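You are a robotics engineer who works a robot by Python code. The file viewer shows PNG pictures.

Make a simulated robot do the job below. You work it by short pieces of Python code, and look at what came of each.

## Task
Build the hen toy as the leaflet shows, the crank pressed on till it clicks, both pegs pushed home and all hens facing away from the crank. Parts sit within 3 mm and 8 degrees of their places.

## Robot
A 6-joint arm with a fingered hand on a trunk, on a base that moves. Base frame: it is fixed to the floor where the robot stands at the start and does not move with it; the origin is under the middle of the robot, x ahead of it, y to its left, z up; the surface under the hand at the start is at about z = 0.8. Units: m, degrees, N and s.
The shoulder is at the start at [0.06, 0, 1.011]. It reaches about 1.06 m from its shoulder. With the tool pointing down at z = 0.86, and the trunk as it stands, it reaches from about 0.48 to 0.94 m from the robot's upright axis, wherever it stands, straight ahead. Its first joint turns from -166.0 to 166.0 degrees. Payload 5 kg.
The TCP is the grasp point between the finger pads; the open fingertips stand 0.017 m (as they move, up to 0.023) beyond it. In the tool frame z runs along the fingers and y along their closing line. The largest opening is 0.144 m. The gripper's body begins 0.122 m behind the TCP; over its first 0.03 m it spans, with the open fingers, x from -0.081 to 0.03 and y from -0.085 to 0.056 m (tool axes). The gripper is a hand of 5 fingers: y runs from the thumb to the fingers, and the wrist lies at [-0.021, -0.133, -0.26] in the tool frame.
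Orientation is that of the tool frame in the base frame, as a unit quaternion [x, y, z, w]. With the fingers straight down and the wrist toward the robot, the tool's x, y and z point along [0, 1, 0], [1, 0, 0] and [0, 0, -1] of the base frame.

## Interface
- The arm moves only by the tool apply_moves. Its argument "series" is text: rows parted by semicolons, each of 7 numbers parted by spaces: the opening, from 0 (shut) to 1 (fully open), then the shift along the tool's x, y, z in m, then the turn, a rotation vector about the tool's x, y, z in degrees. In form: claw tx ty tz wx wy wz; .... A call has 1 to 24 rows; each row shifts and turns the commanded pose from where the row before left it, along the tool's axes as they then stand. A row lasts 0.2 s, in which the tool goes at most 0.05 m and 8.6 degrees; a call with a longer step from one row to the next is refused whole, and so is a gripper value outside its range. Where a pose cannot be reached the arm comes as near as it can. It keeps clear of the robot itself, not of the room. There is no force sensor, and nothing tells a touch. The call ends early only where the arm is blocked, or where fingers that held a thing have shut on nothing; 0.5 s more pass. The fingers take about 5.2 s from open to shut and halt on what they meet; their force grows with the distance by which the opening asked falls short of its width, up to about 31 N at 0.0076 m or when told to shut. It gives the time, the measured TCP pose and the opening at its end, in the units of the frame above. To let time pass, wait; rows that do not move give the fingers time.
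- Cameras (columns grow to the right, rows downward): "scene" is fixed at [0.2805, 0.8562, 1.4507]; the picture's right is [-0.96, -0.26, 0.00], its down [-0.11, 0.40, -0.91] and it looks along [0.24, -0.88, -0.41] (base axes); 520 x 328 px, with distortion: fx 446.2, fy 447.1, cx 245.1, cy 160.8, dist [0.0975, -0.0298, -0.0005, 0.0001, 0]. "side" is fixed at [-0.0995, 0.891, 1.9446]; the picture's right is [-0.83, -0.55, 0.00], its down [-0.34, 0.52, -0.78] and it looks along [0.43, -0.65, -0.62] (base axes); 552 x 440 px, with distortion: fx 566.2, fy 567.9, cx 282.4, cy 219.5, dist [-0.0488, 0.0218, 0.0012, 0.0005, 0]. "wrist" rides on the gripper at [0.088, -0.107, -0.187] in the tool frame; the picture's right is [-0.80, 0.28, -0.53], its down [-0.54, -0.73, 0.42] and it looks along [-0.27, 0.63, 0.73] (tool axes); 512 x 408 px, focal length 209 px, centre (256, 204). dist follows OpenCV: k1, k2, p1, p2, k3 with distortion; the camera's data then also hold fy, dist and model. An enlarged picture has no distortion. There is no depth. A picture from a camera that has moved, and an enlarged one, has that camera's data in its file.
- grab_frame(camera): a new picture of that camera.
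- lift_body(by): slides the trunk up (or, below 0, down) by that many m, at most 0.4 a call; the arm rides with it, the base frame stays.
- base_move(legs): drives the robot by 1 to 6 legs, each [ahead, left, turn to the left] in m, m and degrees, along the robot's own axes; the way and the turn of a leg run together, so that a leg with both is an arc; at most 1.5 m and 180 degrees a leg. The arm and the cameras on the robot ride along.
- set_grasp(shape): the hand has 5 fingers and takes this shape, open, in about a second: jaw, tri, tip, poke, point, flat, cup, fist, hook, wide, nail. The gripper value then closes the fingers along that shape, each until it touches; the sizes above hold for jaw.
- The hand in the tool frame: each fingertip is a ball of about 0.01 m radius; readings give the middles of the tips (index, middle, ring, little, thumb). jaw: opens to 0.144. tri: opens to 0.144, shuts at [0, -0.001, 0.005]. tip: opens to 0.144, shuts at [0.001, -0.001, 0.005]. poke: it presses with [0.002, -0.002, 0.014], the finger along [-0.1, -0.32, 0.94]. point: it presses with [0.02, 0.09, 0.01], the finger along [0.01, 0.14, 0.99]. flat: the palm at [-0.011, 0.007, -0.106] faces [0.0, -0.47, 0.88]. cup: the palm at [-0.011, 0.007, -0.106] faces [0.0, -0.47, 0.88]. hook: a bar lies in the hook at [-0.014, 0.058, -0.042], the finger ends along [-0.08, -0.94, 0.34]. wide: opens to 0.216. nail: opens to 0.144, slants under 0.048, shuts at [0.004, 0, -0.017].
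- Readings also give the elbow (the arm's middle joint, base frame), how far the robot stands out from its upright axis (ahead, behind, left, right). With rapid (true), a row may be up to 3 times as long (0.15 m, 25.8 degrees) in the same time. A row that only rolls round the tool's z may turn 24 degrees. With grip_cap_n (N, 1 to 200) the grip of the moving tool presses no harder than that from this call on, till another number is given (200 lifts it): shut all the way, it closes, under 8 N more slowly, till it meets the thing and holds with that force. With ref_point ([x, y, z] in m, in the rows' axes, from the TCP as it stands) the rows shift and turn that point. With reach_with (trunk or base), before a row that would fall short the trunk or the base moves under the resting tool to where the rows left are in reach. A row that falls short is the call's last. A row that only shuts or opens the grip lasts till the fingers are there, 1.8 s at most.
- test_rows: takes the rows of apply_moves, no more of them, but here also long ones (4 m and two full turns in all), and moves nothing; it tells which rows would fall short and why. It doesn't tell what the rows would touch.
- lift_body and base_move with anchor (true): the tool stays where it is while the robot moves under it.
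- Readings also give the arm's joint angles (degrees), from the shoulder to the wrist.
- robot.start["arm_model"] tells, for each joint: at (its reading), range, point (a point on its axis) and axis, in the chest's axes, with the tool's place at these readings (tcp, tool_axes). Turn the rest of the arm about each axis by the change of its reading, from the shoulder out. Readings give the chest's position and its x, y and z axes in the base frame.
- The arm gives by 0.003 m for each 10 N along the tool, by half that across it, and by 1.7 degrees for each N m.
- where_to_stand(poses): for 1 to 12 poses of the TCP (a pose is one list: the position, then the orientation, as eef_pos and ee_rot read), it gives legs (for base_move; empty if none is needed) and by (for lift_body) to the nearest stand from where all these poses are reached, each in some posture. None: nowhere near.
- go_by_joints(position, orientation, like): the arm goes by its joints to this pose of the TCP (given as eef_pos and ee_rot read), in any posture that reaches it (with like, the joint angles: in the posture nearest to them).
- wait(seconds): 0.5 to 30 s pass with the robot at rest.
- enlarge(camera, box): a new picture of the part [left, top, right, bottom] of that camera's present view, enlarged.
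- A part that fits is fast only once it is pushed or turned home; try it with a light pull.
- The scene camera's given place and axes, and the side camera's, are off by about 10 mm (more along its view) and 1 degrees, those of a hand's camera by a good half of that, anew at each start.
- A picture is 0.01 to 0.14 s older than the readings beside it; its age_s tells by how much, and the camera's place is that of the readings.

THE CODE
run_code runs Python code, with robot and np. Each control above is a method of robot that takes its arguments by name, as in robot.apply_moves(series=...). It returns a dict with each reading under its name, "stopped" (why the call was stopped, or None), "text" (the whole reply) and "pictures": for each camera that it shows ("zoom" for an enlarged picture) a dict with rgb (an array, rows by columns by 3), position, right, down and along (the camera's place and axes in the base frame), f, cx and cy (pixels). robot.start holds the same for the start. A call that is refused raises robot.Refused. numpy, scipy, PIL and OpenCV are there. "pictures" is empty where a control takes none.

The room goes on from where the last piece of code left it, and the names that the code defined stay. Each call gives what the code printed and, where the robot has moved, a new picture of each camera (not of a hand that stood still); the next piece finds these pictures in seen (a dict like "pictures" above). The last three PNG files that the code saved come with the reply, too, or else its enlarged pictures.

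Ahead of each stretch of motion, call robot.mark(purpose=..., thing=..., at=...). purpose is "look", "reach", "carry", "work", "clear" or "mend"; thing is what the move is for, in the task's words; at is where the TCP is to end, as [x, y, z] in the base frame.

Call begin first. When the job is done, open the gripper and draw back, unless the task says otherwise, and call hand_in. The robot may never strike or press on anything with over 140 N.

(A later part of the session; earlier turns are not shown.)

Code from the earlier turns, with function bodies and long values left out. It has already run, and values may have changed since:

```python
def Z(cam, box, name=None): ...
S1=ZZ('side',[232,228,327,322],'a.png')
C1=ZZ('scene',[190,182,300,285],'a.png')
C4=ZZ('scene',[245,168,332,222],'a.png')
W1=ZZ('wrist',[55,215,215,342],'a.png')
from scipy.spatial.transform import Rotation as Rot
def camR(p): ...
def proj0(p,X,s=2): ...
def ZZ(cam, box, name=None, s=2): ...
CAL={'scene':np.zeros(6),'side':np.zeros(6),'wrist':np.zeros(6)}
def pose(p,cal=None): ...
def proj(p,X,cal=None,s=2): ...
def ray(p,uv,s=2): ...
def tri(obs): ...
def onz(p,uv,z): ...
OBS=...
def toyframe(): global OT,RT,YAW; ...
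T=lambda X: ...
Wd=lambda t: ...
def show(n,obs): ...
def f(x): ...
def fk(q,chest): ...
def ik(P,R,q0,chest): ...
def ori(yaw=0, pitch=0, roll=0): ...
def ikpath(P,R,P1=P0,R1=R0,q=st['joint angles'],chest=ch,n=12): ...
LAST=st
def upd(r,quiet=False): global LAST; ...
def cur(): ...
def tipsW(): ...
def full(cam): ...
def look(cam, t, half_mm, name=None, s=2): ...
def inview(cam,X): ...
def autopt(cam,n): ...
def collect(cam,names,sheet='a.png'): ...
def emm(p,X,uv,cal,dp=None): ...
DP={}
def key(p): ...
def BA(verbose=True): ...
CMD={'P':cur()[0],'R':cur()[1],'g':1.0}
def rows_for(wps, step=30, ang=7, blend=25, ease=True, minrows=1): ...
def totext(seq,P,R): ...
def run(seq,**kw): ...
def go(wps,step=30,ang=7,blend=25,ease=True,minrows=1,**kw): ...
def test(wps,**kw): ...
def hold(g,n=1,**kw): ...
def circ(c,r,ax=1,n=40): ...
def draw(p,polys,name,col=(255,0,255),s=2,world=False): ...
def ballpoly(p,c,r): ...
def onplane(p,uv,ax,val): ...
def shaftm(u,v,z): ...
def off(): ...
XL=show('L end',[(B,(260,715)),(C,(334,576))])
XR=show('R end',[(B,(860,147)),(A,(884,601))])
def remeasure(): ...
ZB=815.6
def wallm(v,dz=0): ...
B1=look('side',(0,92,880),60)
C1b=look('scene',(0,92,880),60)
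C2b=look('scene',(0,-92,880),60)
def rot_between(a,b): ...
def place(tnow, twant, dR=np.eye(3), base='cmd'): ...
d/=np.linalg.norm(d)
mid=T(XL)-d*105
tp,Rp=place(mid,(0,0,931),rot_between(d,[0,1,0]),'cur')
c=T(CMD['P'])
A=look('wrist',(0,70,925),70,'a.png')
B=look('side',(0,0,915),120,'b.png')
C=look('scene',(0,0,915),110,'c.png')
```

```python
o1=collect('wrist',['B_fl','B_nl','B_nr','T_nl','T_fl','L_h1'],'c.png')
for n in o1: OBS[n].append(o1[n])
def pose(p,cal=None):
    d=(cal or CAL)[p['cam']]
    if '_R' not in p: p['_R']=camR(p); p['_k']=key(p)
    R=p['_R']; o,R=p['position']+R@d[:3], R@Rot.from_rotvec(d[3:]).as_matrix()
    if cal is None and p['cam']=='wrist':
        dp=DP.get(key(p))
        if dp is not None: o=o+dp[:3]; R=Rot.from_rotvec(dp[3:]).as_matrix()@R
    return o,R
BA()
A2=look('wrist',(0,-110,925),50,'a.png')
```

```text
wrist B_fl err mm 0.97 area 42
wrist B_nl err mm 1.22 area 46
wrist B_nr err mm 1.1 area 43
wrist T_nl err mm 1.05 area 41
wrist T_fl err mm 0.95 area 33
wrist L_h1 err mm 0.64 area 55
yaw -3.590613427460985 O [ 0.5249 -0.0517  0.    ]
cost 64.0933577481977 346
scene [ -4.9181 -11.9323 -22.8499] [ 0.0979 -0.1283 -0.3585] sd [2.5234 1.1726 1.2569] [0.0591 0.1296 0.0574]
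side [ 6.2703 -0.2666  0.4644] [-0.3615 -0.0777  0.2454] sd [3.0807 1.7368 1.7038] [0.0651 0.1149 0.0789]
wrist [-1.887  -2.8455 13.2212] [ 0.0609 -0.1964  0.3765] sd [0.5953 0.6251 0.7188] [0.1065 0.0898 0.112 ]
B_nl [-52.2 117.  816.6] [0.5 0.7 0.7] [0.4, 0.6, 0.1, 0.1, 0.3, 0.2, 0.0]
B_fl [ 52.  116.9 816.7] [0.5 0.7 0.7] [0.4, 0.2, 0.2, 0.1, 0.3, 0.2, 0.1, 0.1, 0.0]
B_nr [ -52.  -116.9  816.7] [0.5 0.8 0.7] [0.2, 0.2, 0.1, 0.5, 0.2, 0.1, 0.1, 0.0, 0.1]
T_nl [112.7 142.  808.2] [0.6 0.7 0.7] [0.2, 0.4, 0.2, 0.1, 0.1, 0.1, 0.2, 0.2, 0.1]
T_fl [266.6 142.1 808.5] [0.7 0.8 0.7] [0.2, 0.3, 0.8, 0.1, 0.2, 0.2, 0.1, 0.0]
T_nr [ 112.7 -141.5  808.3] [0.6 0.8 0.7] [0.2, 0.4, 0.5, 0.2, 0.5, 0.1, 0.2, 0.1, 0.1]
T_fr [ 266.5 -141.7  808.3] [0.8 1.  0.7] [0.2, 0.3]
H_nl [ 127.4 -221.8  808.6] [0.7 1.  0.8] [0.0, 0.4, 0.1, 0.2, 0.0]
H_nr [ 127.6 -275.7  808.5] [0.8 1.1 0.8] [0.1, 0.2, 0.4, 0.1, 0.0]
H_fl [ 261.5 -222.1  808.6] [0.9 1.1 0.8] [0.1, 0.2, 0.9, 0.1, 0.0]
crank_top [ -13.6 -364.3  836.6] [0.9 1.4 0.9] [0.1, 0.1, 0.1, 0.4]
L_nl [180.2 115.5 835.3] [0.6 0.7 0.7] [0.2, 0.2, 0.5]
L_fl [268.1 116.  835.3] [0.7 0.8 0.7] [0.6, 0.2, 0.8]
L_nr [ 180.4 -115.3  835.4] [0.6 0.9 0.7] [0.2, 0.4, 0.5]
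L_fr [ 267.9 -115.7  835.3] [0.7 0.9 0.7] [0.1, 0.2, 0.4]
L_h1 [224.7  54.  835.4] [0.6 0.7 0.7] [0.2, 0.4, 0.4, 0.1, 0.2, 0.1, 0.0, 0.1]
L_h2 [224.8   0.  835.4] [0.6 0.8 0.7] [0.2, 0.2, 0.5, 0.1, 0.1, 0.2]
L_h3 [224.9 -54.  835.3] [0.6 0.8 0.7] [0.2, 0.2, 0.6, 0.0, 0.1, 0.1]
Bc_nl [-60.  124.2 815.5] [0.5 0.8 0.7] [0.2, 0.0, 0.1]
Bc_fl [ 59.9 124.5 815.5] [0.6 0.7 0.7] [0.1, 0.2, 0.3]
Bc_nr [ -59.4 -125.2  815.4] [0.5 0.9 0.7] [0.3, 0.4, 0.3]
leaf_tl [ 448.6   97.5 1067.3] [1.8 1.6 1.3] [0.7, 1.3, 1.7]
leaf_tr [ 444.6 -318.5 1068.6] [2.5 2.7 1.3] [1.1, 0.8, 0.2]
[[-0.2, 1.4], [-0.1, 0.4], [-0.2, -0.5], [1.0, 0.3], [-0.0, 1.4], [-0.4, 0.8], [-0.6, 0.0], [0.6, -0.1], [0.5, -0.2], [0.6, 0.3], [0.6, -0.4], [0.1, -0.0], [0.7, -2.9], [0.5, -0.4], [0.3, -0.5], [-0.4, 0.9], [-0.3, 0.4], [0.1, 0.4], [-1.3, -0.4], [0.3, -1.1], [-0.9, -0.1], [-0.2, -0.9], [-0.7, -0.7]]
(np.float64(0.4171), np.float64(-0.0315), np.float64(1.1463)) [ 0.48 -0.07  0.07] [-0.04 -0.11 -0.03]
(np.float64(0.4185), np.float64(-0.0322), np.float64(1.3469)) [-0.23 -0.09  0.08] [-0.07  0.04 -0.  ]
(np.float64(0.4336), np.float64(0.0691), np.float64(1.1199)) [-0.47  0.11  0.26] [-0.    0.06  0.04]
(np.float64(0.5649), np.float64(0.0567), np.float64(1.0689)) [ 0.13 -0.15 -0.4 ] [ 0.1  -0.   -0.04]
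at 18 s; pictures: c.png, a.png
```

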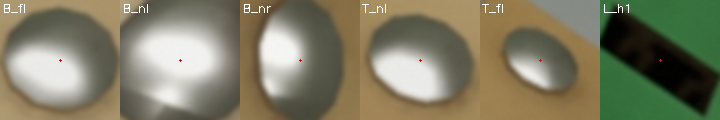

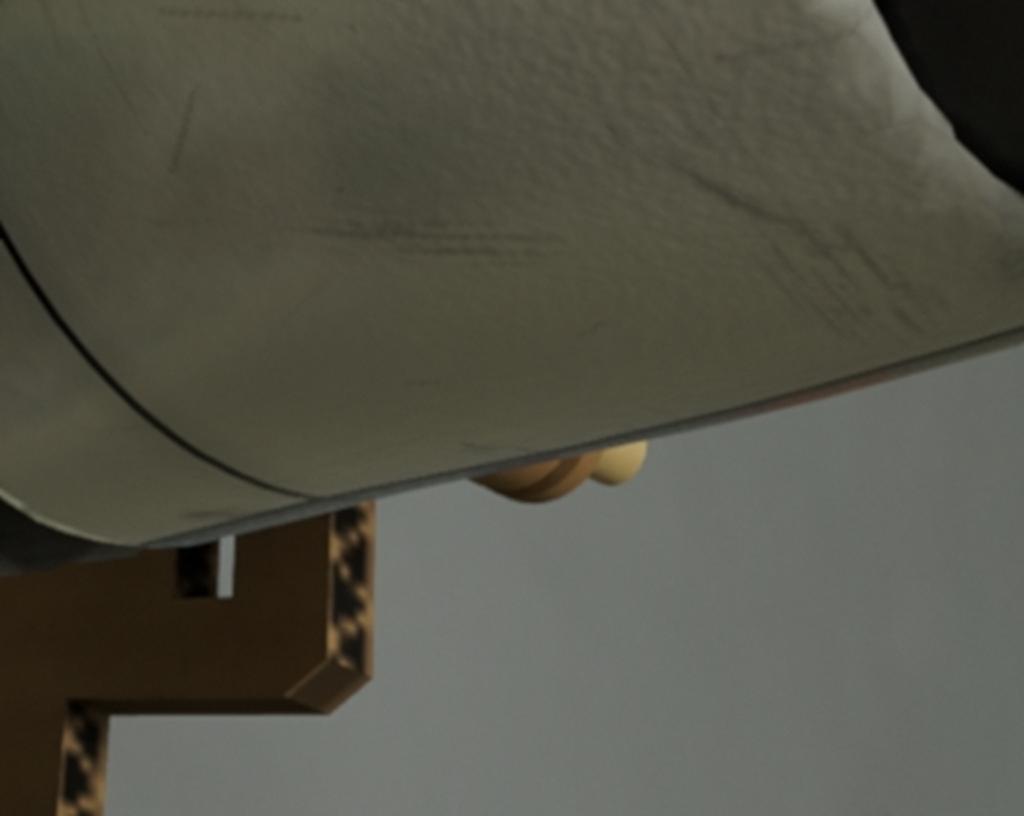

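```python
XL=show('L end',[(B,(262,664)),(C,(359,513))])
XL2=show('L collar',[(B,(279,650)),(C,(369,500)),(A,(334,309))])
X1=show('cam1 root',[(B,(388,550)),(C,(432,404)),(A,(593,432))])
XR=show('R end',[(B,(877,117)),(A2,(622,452))])
def shaft2(L,R_):
    L=np.array(L);R_=np.array(R_);d=(L-R_)/np.linalg.norm(L-R_)
    return [circ(L+d*(y-99),3.8) for y in (104.2,61,-95.5,-118.5)]+[circ(L+d*(y-99),9.3) for y in (95.5,102.5,-95.5,-106)]
m=shaft2(T(XL2),T(XR))
draw(A,m+wallm(94.2)+wallm(89.2),'a.png');draw(A2,m+wallm(-89.2),'b.png');draw(B,m,'c.png')
```

```text
L end [ -1.3 102.5 929.8] [0.3, 0.3]
L collar [ -1.6  97.5 930. ] [1.0, 0.8, 0.8]
cam1 root [ -0.8  59.5 929.6] [0.8, 1.0, 1.1]
R end [  -2.2 -117.3  931.6] [1.2, 2.8]
at 18 s; pictures: a.png, b.png, c.png
```

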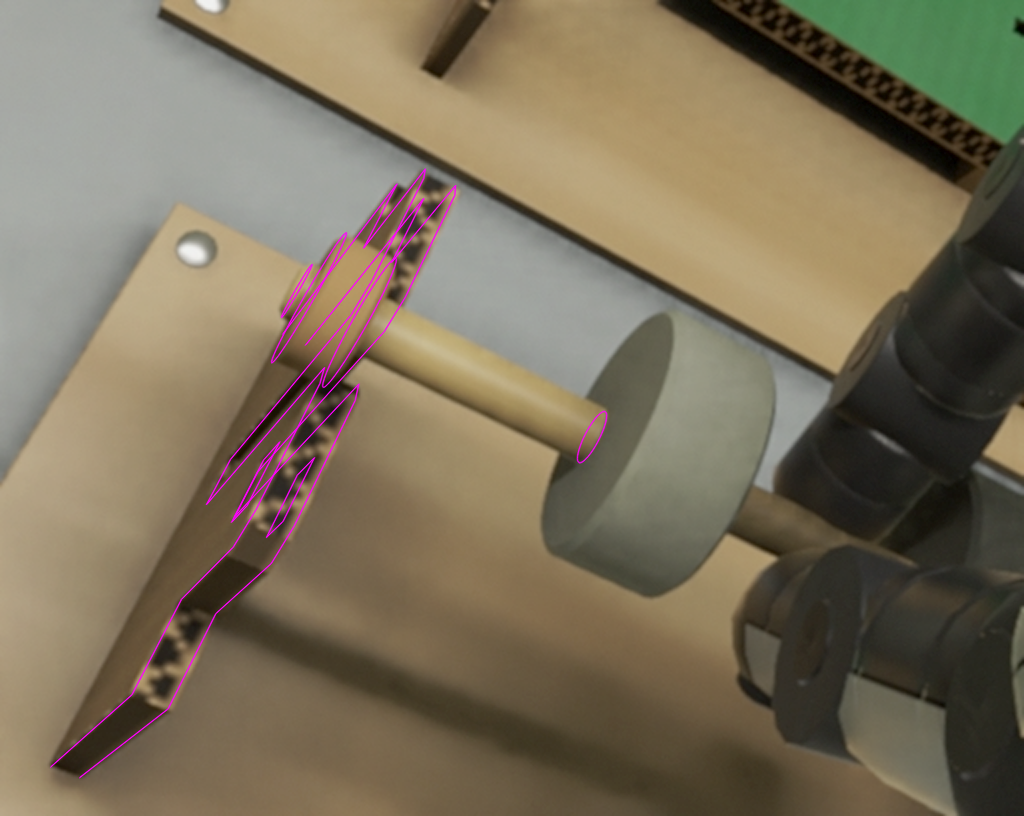

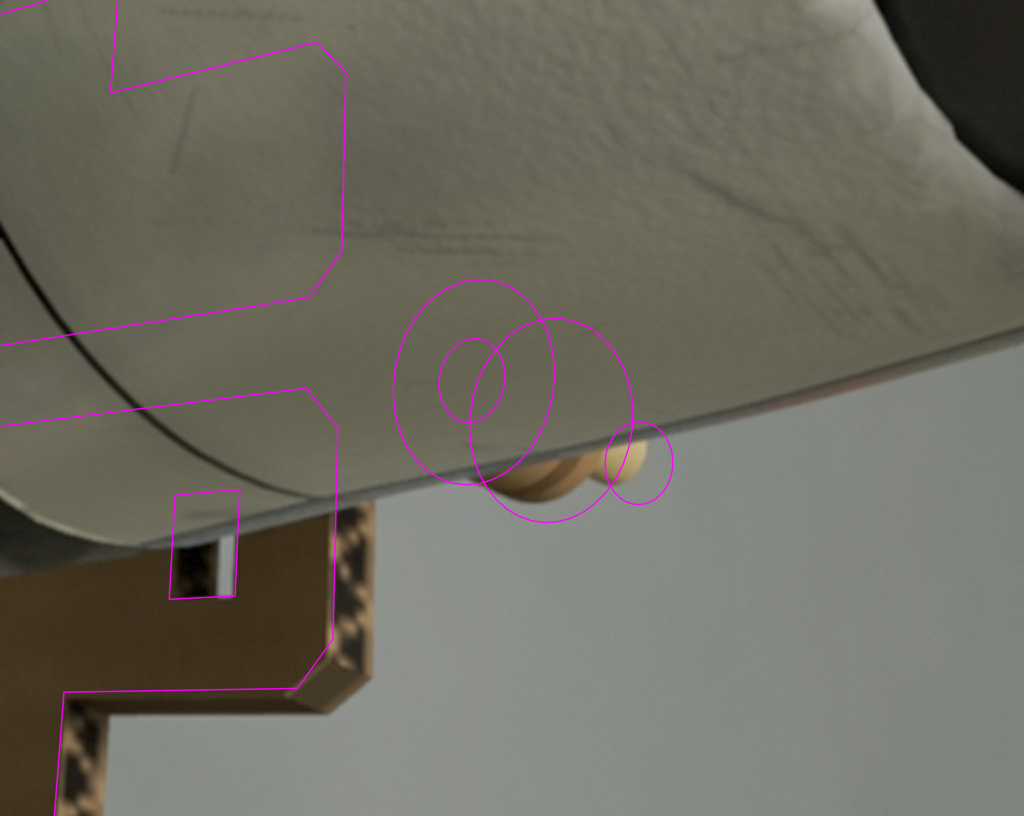

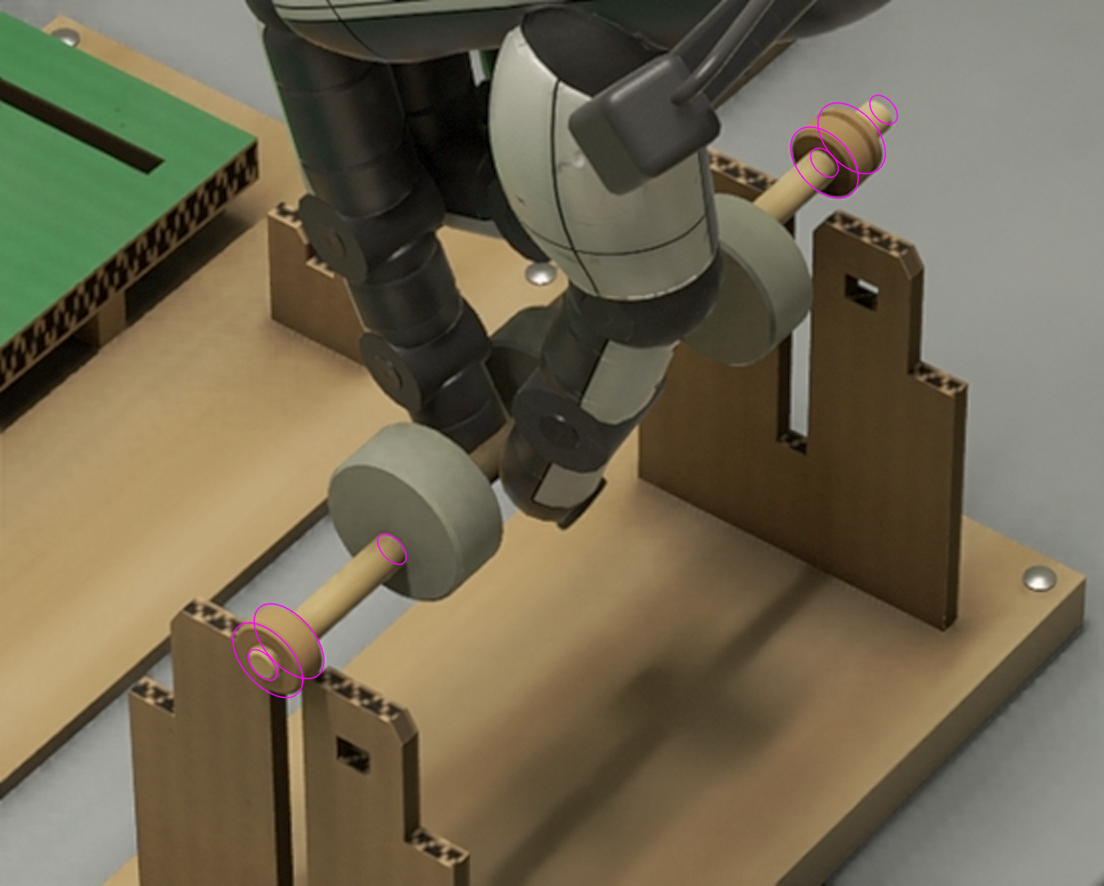

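```python
c=T(CMD['P'])
go([(c+[1.3,1.3,0.3],None,None),(c+[1.4,1.3,-4],None,None),(c+[1.4,1.3,-22],None,None)],step=3,blend=1)
A=look('wrist',(0,70,905),70,'a.png');B=look('side',(0,0,900),120,'b.png')
```

```text
t 20.7 stopped None TCP [  2.   19.  912.4] ypr [-4.4 -0.2 -0.4] gap 0.0001 q [5.6, -18.7, 0.0, 112.2, -17.9, 58.2, -12.5] chest 0.8112
  tips [[2.5, 9.1, 6.3], [-12.3, -2.9, -84.0], [-35.7, -5.9, -93.1], [-51.8, -7.6, -99.0], [-0.1, -12.7, 4.2]]
  off cmd [-0.3 -0.9  1. ] [ 0.15  0.09 -0.15]
at 21 s; pictures: scene, wrist, side, a.png, b.png
```

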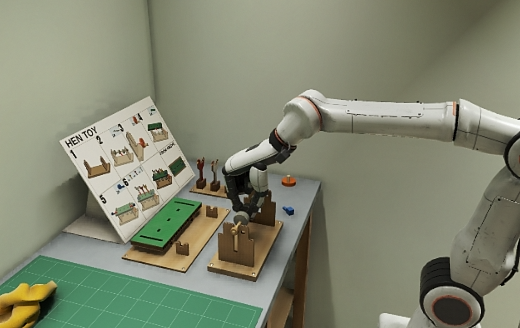

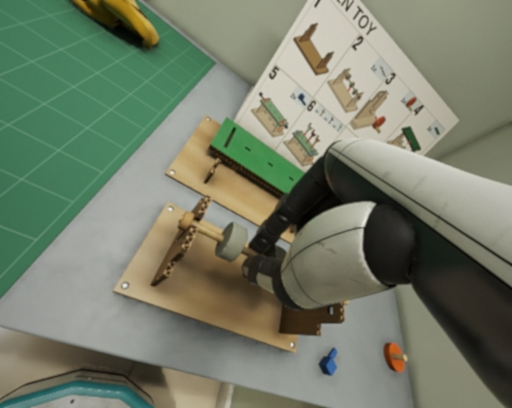

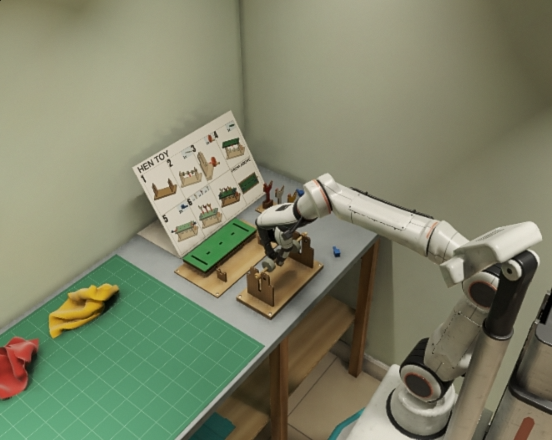

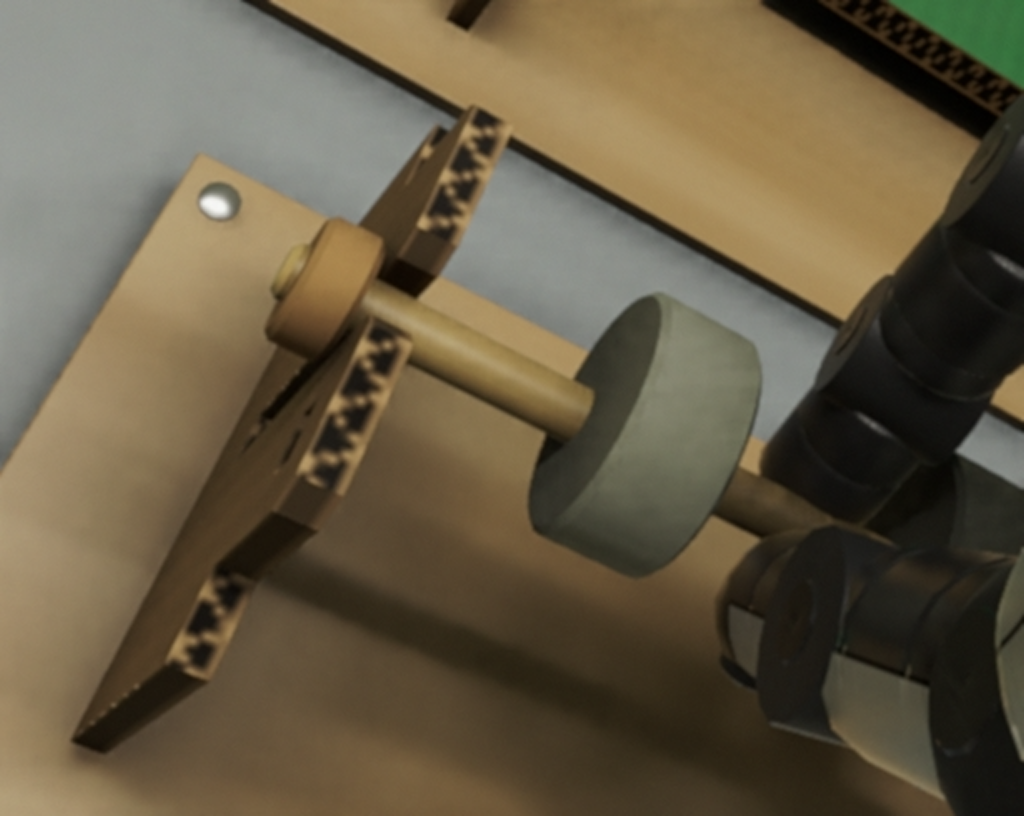

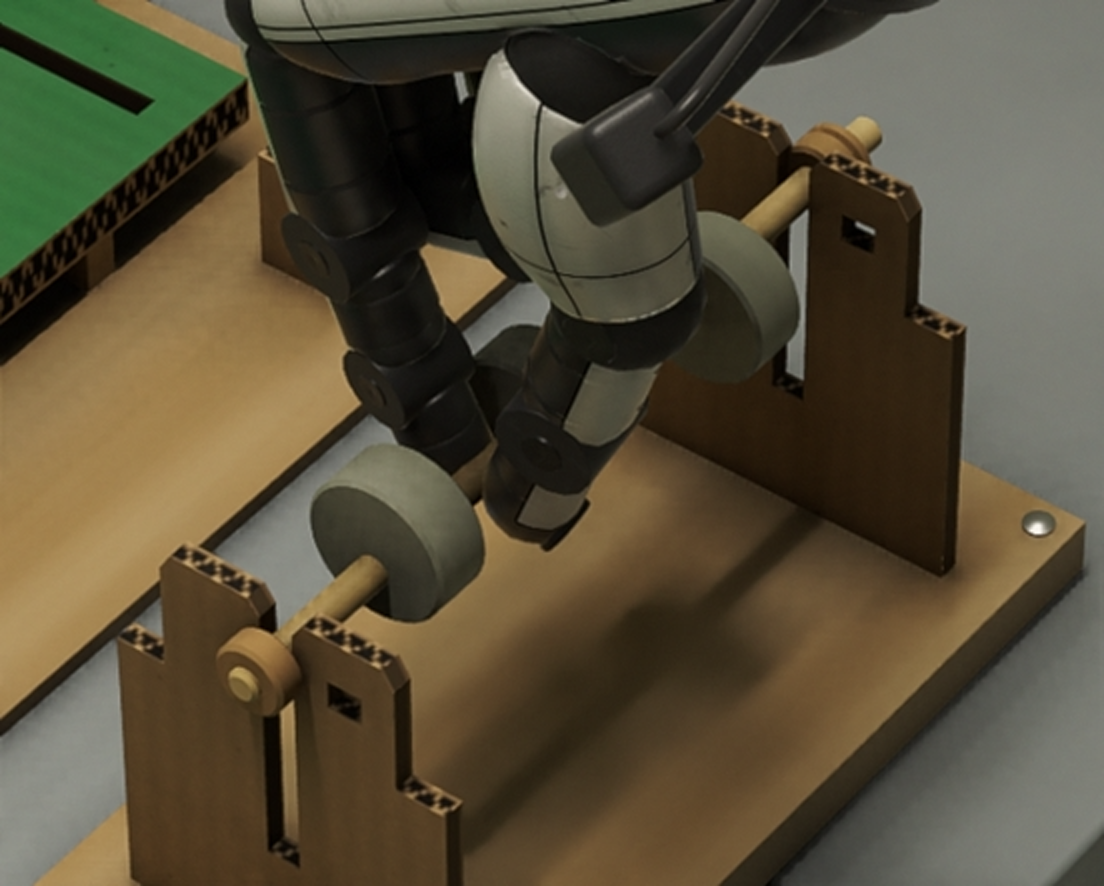

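```python
c=T(CMD['P'])
go([((c[0],c[1]+0.2,855),None,None)],step=7)
B=look('side',(0,0,860),120,'b.png');C=look('scene',(0,60,860),70,'c.png')
A=look('wrist',(0,70,860),70,'a.png')
```

```text
t 23.2 stopped None TCP [  1.4  19.7 854.4] ypr [-4.4 -0.2 -0.4] gap 0.0001 q [5.4, -18.4, 0.0, 119.9, -15.6, 48.8, -9.0] chest 0.8112
  tips [[3.8, 5.9, 5.9], [-12.4, -4.9, -79.5], [-34.3, -6.9, -90.0], [-51.9, -8.8, -97.5], [-2.7, -11.8, 3.3]]
  off cmd [-0.8 -0.4 -0.6] [ 0.15  0.09 -0.15]
at 23 s; pictures: scene, wrist, side, b.png, c.png, a.png
```

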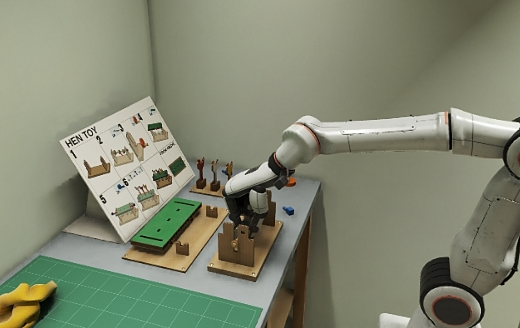

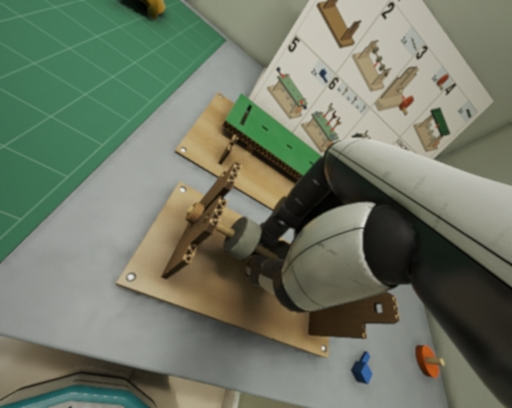

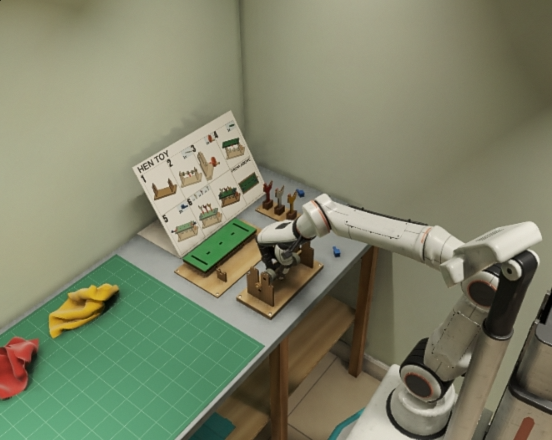

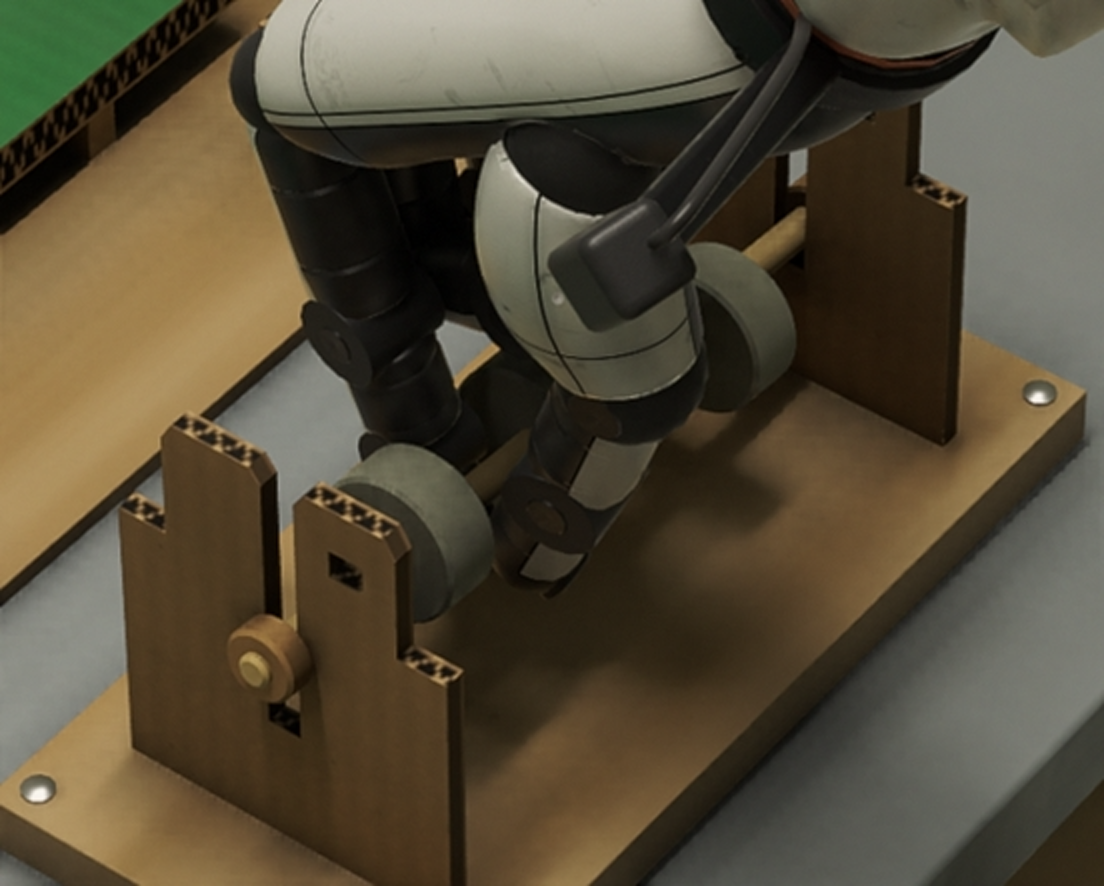

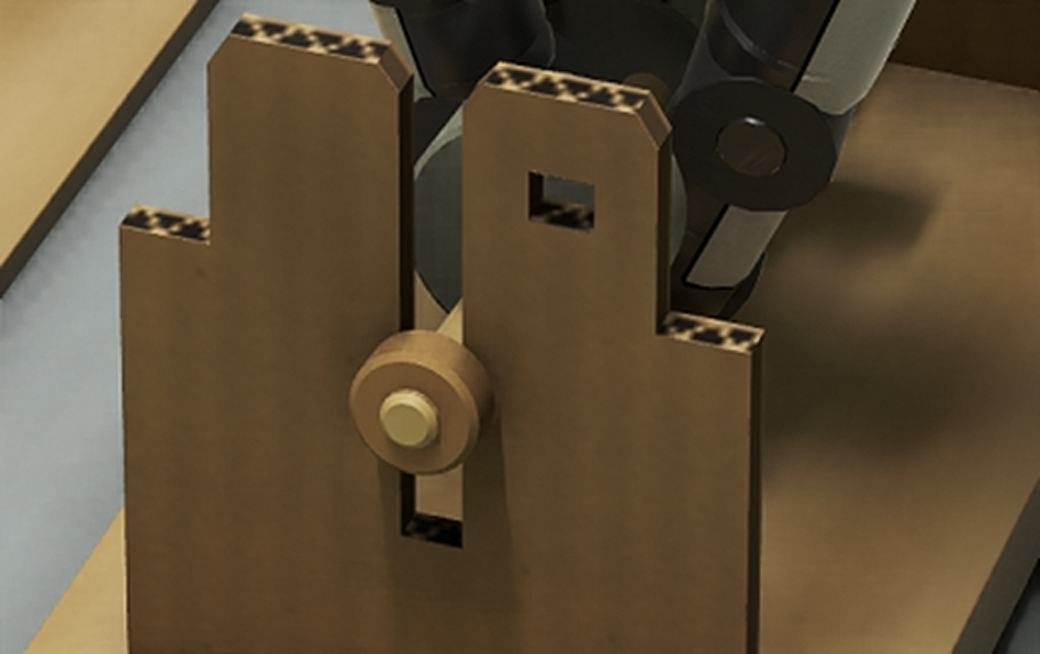

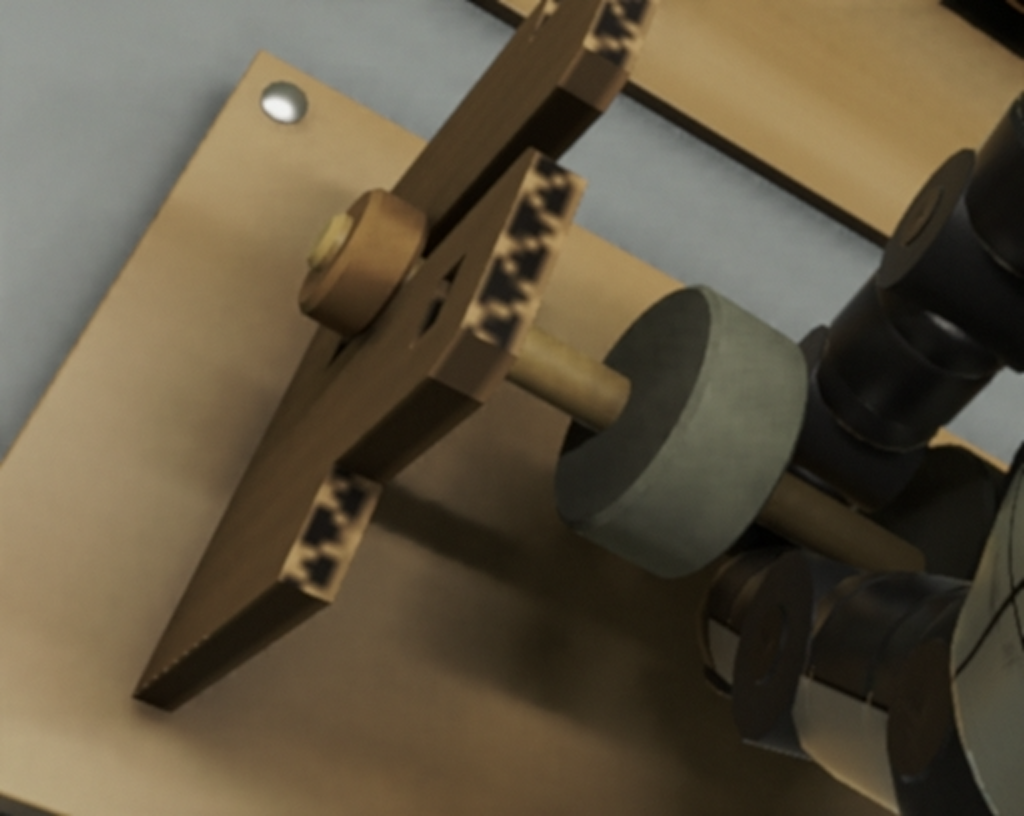

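```python
show('L end',[(B,(253,672)),(C,(405,421))])
c=T(CMD['P'])
robot.mark(purpose='carry',thing='camshaft',at=Wd((c[0],c[1],842)).tolist())
seq=rows_for([((c[0],c[1]+1,842),None,0.02)],step=4)
seq+=[(seq[-1][0],seq[-1][1],g) for g in (0.08,0.17)]
run(seq)
B=look('side',(0,0,860),120,'b.png');C=look('scene',(0,60,860),70,'c.png')
```

```text
L end [  0.  104.  874.4] [1.0, 1.5]
t 25.7 stopped None TCP [  1.5  20.7 843.3] ypr [-4.4 -0.2 -0.4] gap 0.0253 q [5.5, -18.2, 0.0, 121.4, -15.0, 46.7, -8.3] chest 0.8112
  tips [[0.6, 21.9, 6.0], [-12.2, -4.7, -67.2], [-35.3, -9.9, -79.6], [-52.2, -11.9, -88.9], [-0.2, -23.4, 3.5]]
  off cmd [-0.8 -0.4  1.3] [ 0.15  0.09 -0.15]
at 26 s; pictures: scene, wrist, side, b.png, c.png
```

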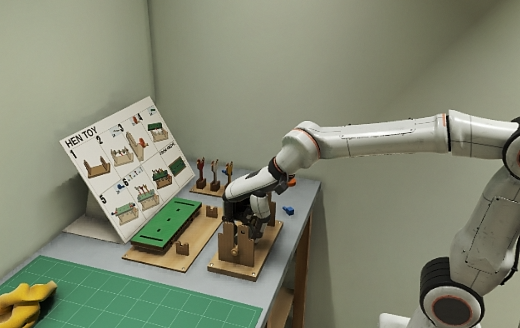

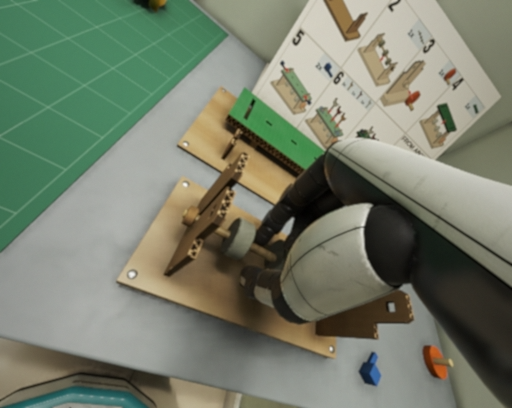

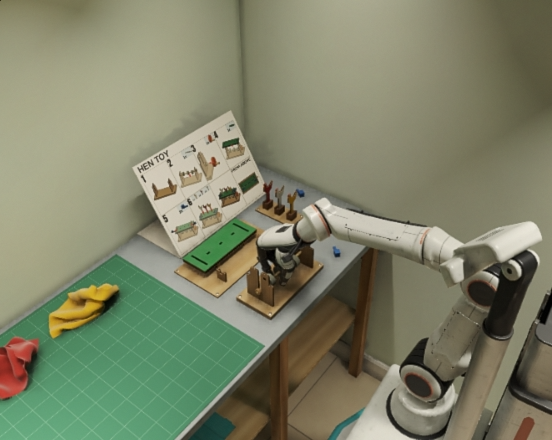

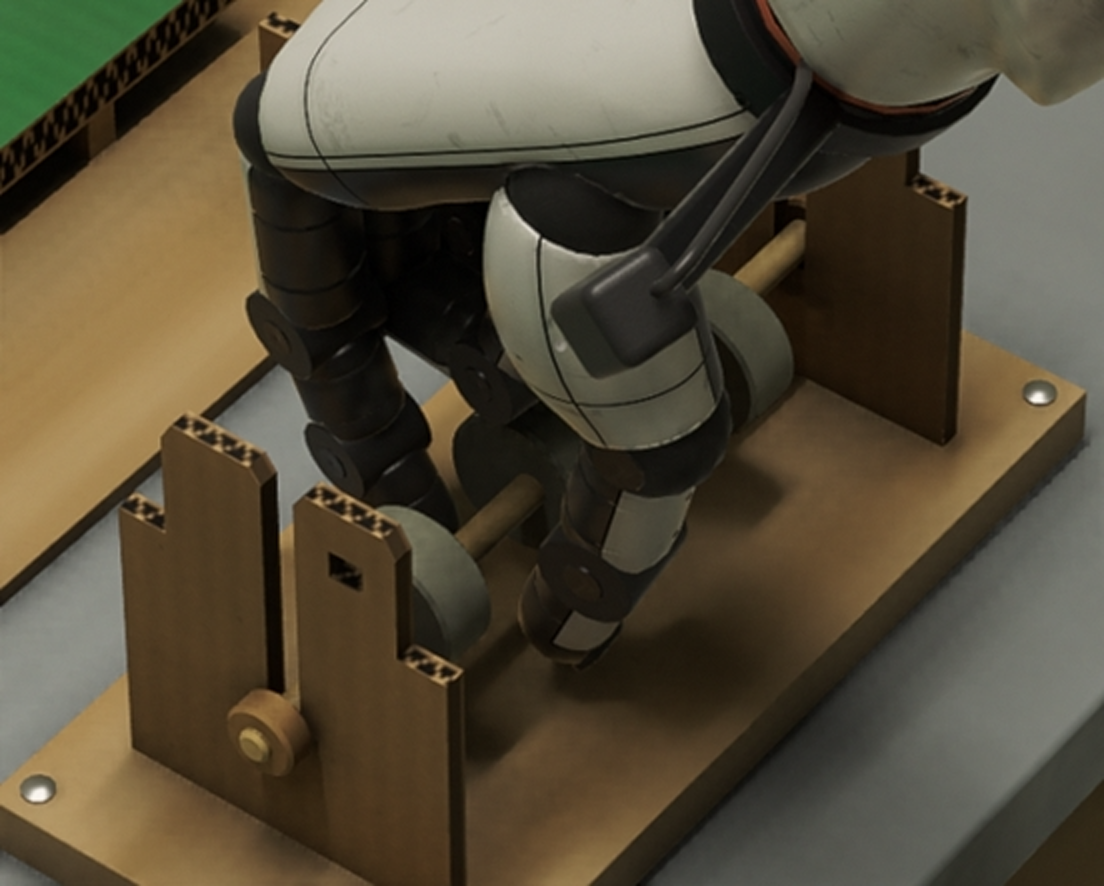

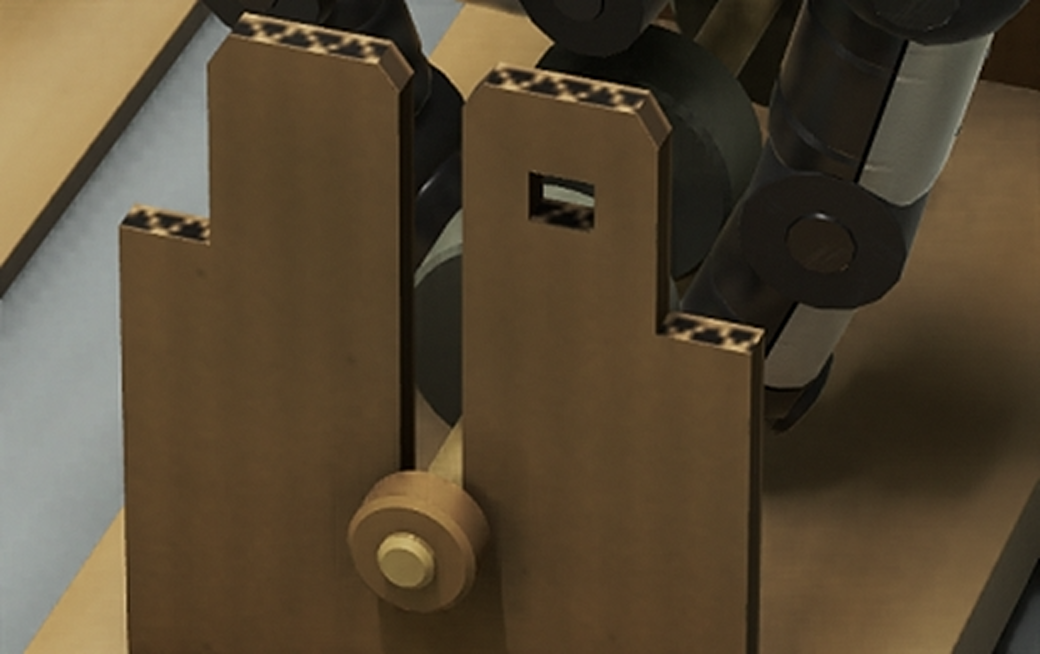

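```python
show('L end',[(B,(253,746)),(C,(402,564))])
ZT=801.9
def crankm(c,R=np.eye(3),rad=22.3,th=11.6,ha=90,hr=14.5,hl=23):
    # c: centre of the outer (top) face; local z points to the handle side
    h=np.array([hr*np.cos(np.radians(ha)),hr*np.sin(np.radians(ha)),0])
    m=[circ((0,0,0),rad,2,60),circ((0,0,-th),rad,2,60),circ((0,0,0),4,2),circ(h,4.8,2),circ(h+[0,0,hl],4.8,2)]
    return [q@R.T+np.array(c) for q in m]
A=look('wrist',(-13,-378,815),40);B=look('side',(-13,-378,815),45)
m=crankm((-13,-379,813.6),ha=92)
draw(A,m,'a.png');draw(B,m,'b.png');draw(C4,m,'c.png')
ch=np.array(LAST['chest position'])
for o in [(0,0,-40),(0,0,-45),(-15,0,-40),(15,0,-40),(30,0,-40),(-30,0,-40)]:
    q,e=ikpath(Wd((-13,-379,815)),ori(*o),P1=Wd((0,-150,970)),chest=ch); print(o,np.round(q),round(e,3),np.round(T(fk(q,ch)[2][5])))
q,e=ikpath(Wd((0,-140,855)),ori(0,0,50),P1=Wd((0,-150,970)),chest=ch); print(np.round(q),round(e,3),np.round(T(fk(q,ch)[2][5])))
```

```text
L end [  0.4 104.6 852.3] [0.5, 0.9]
(0, 0, -40) [ 42.  -3.   0. 118. -13.  15. -48.] 0.0 [-146. -228. 1028.]
(0, 0, -45) [ 39.  -4.   0. 121. -42.  11. -18.] 0.0 [-146. -210. 1014.]
(-15, 0, -40) [ 35.  -0.   0. 115. -59.  28.   4.] 0.0 [-103. -199. 1028.]
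(15, 0, -40) [  49.   -3.    0.  118.   42.   24. -119.] 0.0 [-181. -268. 1028.]
(30, 0, -40) [  56.    0.    0.  115.   48.   43. -148.] 0.0 [-204. -315. 1028.]
(-30, 0, -40) [ 30.   5.   0. 109. -72.  46.  17.] 0.0 [ -53. -182. 1028.]
[ 52.  13.   0. 103.  31.  96. -80.] 0.0 [-133. -353. 1006.]
at 26 s; pictures: a.png, b.png, c.png
```

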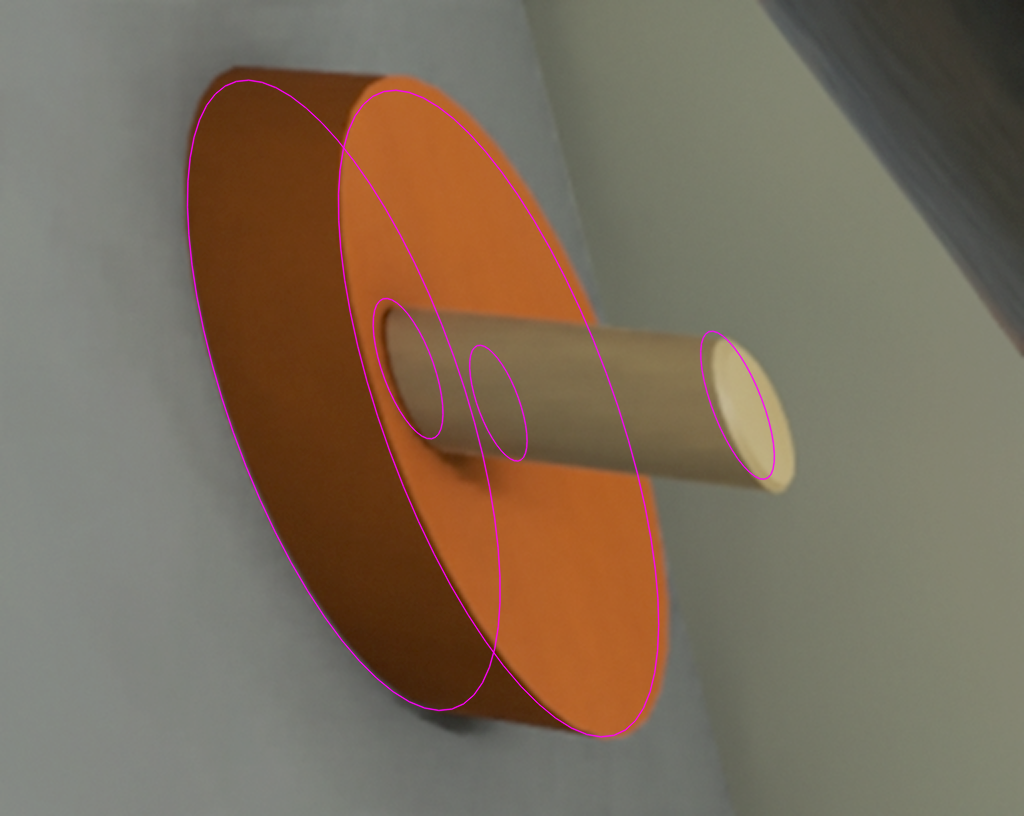

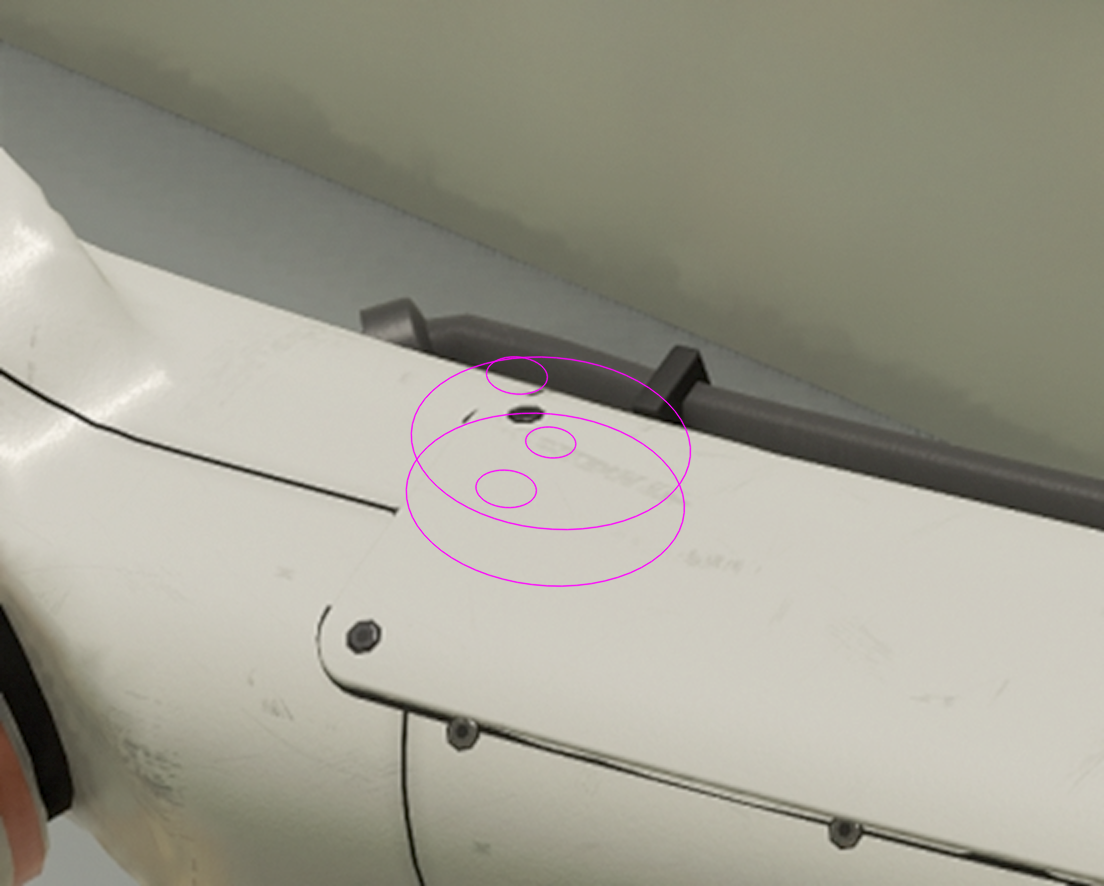

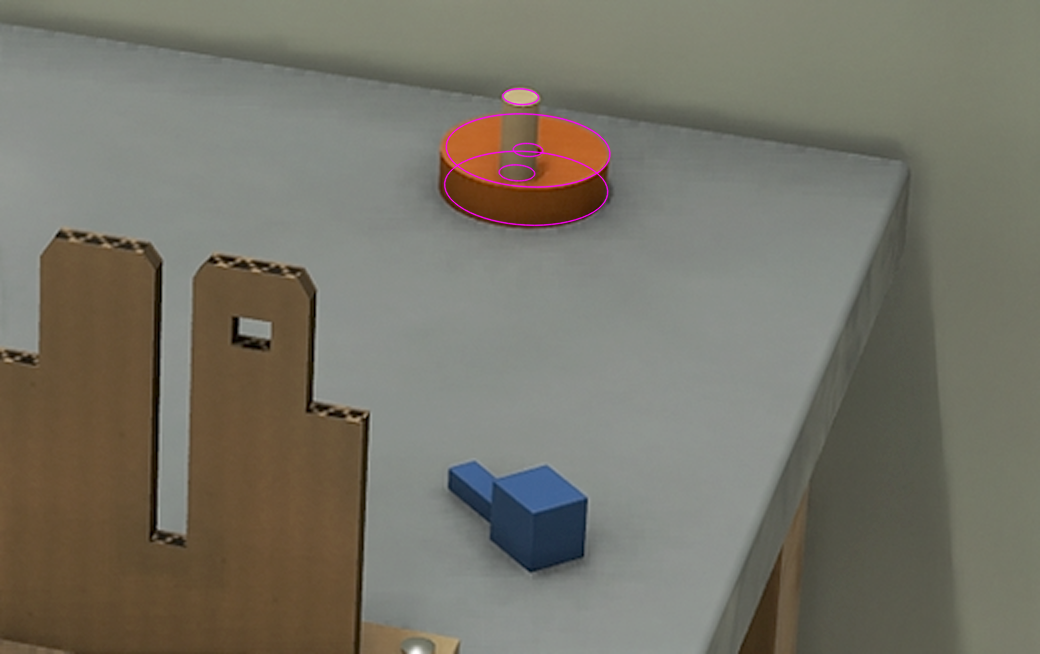

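```python
def tcp_for(pt,R,loc=(0.5,-0.5,4.5)): return np.array(pt)-RT.T@R@np.array(loc)
c=T(CMD['P'])
robot.mark(purpose='clear',thing='camshaft',at=Wd((c[0],c[1],930)).tolist())
Rc=ori(0,0,-40); pre=tcp_for((-12.4,-379,832),Rc)
wp=[((c[0],c[1],965),None,0.25),((-5,-170,965),ori(0,0,-12),0.4),(pre+[0,15,45],Rc,0.42),(pre,Rc,0.42)]
seq=rows_for(wp,step=28,blend=60,ang=5); test(wp,step=28,blend=60,ang=5)
print(np.round([T(s[0]) for s in seq]))
robot.mark(purpose='reach',thing='crank',at=Wd(pre-[0,0,19]).tolist())
run(seq)
A=look('wrist',(-13,-379,822),55);B=look('side',(-13,-379,830),70);C=look('scene',(-13,-379,830),70)
t=tipsW(); print(T(t[[0,4]]))
m=crankm((-12.4,-379,813.7),rad=22.8,th=11.8,ha=95,hr=14)
for p,n in ((A,'a.png'),(B,'b.png'),(C,'c.png')): draw(p,m+[ballpoly(p,t[0],9.2),ballpoly(p,t[4],10)],n)
```

```text
rows 22 q end [ 41.  -4.   0. 117. -13.  18. -49.] max dq [4. 2. 0. 4. 2. 6. 5.] min|q5| 18.0 wrist min v,z [-226. 1049.]
every row is in reach
fingertips at the last pose, as now bent (base frame): [[0.51, -0.432, 0.831], [0.486, -0.392, 0.895], [0.48, -0.402, 0.919], [0.478, -0.409, 0.937], [0.465, -0.428, 0.833]]
[[   2.   21.  857.]
 [   2.   21.  885.]
 [   2.   21.  912.]
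 [   2.   16.  935.]
 [   2.    5.  951.]
 [   1.  -13.  961.]
 [   0.  -37.  965.]
 [  -1.  -65.  965.]
 [  -2.  -92.  965.]
 [  -3. -120.  965.]
 [  -4. -147.  963.]
 [  -5. -174.  958.]
 [  -6. -200.  951.]
 [  -7. -225.  941.]
 [  -8. -251.  930.]
 [  -9. -276.  918.]
 [ -10. -301.  907.]
 [ -11. -326.  896.]
 [ -11. -351.  884.]
 [ -12. -367.  864.]
 [ -12. -373.  845.]
 [ -12. -376.  836.]]
t 30.7 stopped None TCP [ -12.6 -377.7  834.7] ypr [  0.1   0.1 -39.9] gap 0.0586 q [41.5, -4.6, 0.0, 116.9, -11.3, 17.9, -50.6] chest 0.8114
  tips [[-0.2, 40.1, 5.6], [-12.2, -4.7, -67.2], [-35.3, -9.9, -79.6], [-52.2, -11.9, -88.9], [-0.1, -41.4, 4.8]]
  off cmd [-0.7 -1.2 -1.1] [-0.18  0.06  0.01]
[[  27.5115 -381.324   830.6361]
 [ -53.9906 -380.889   830.9795]]
at 31 s; pictures: scene, wrist, side, a.png, b.png, c.png
```

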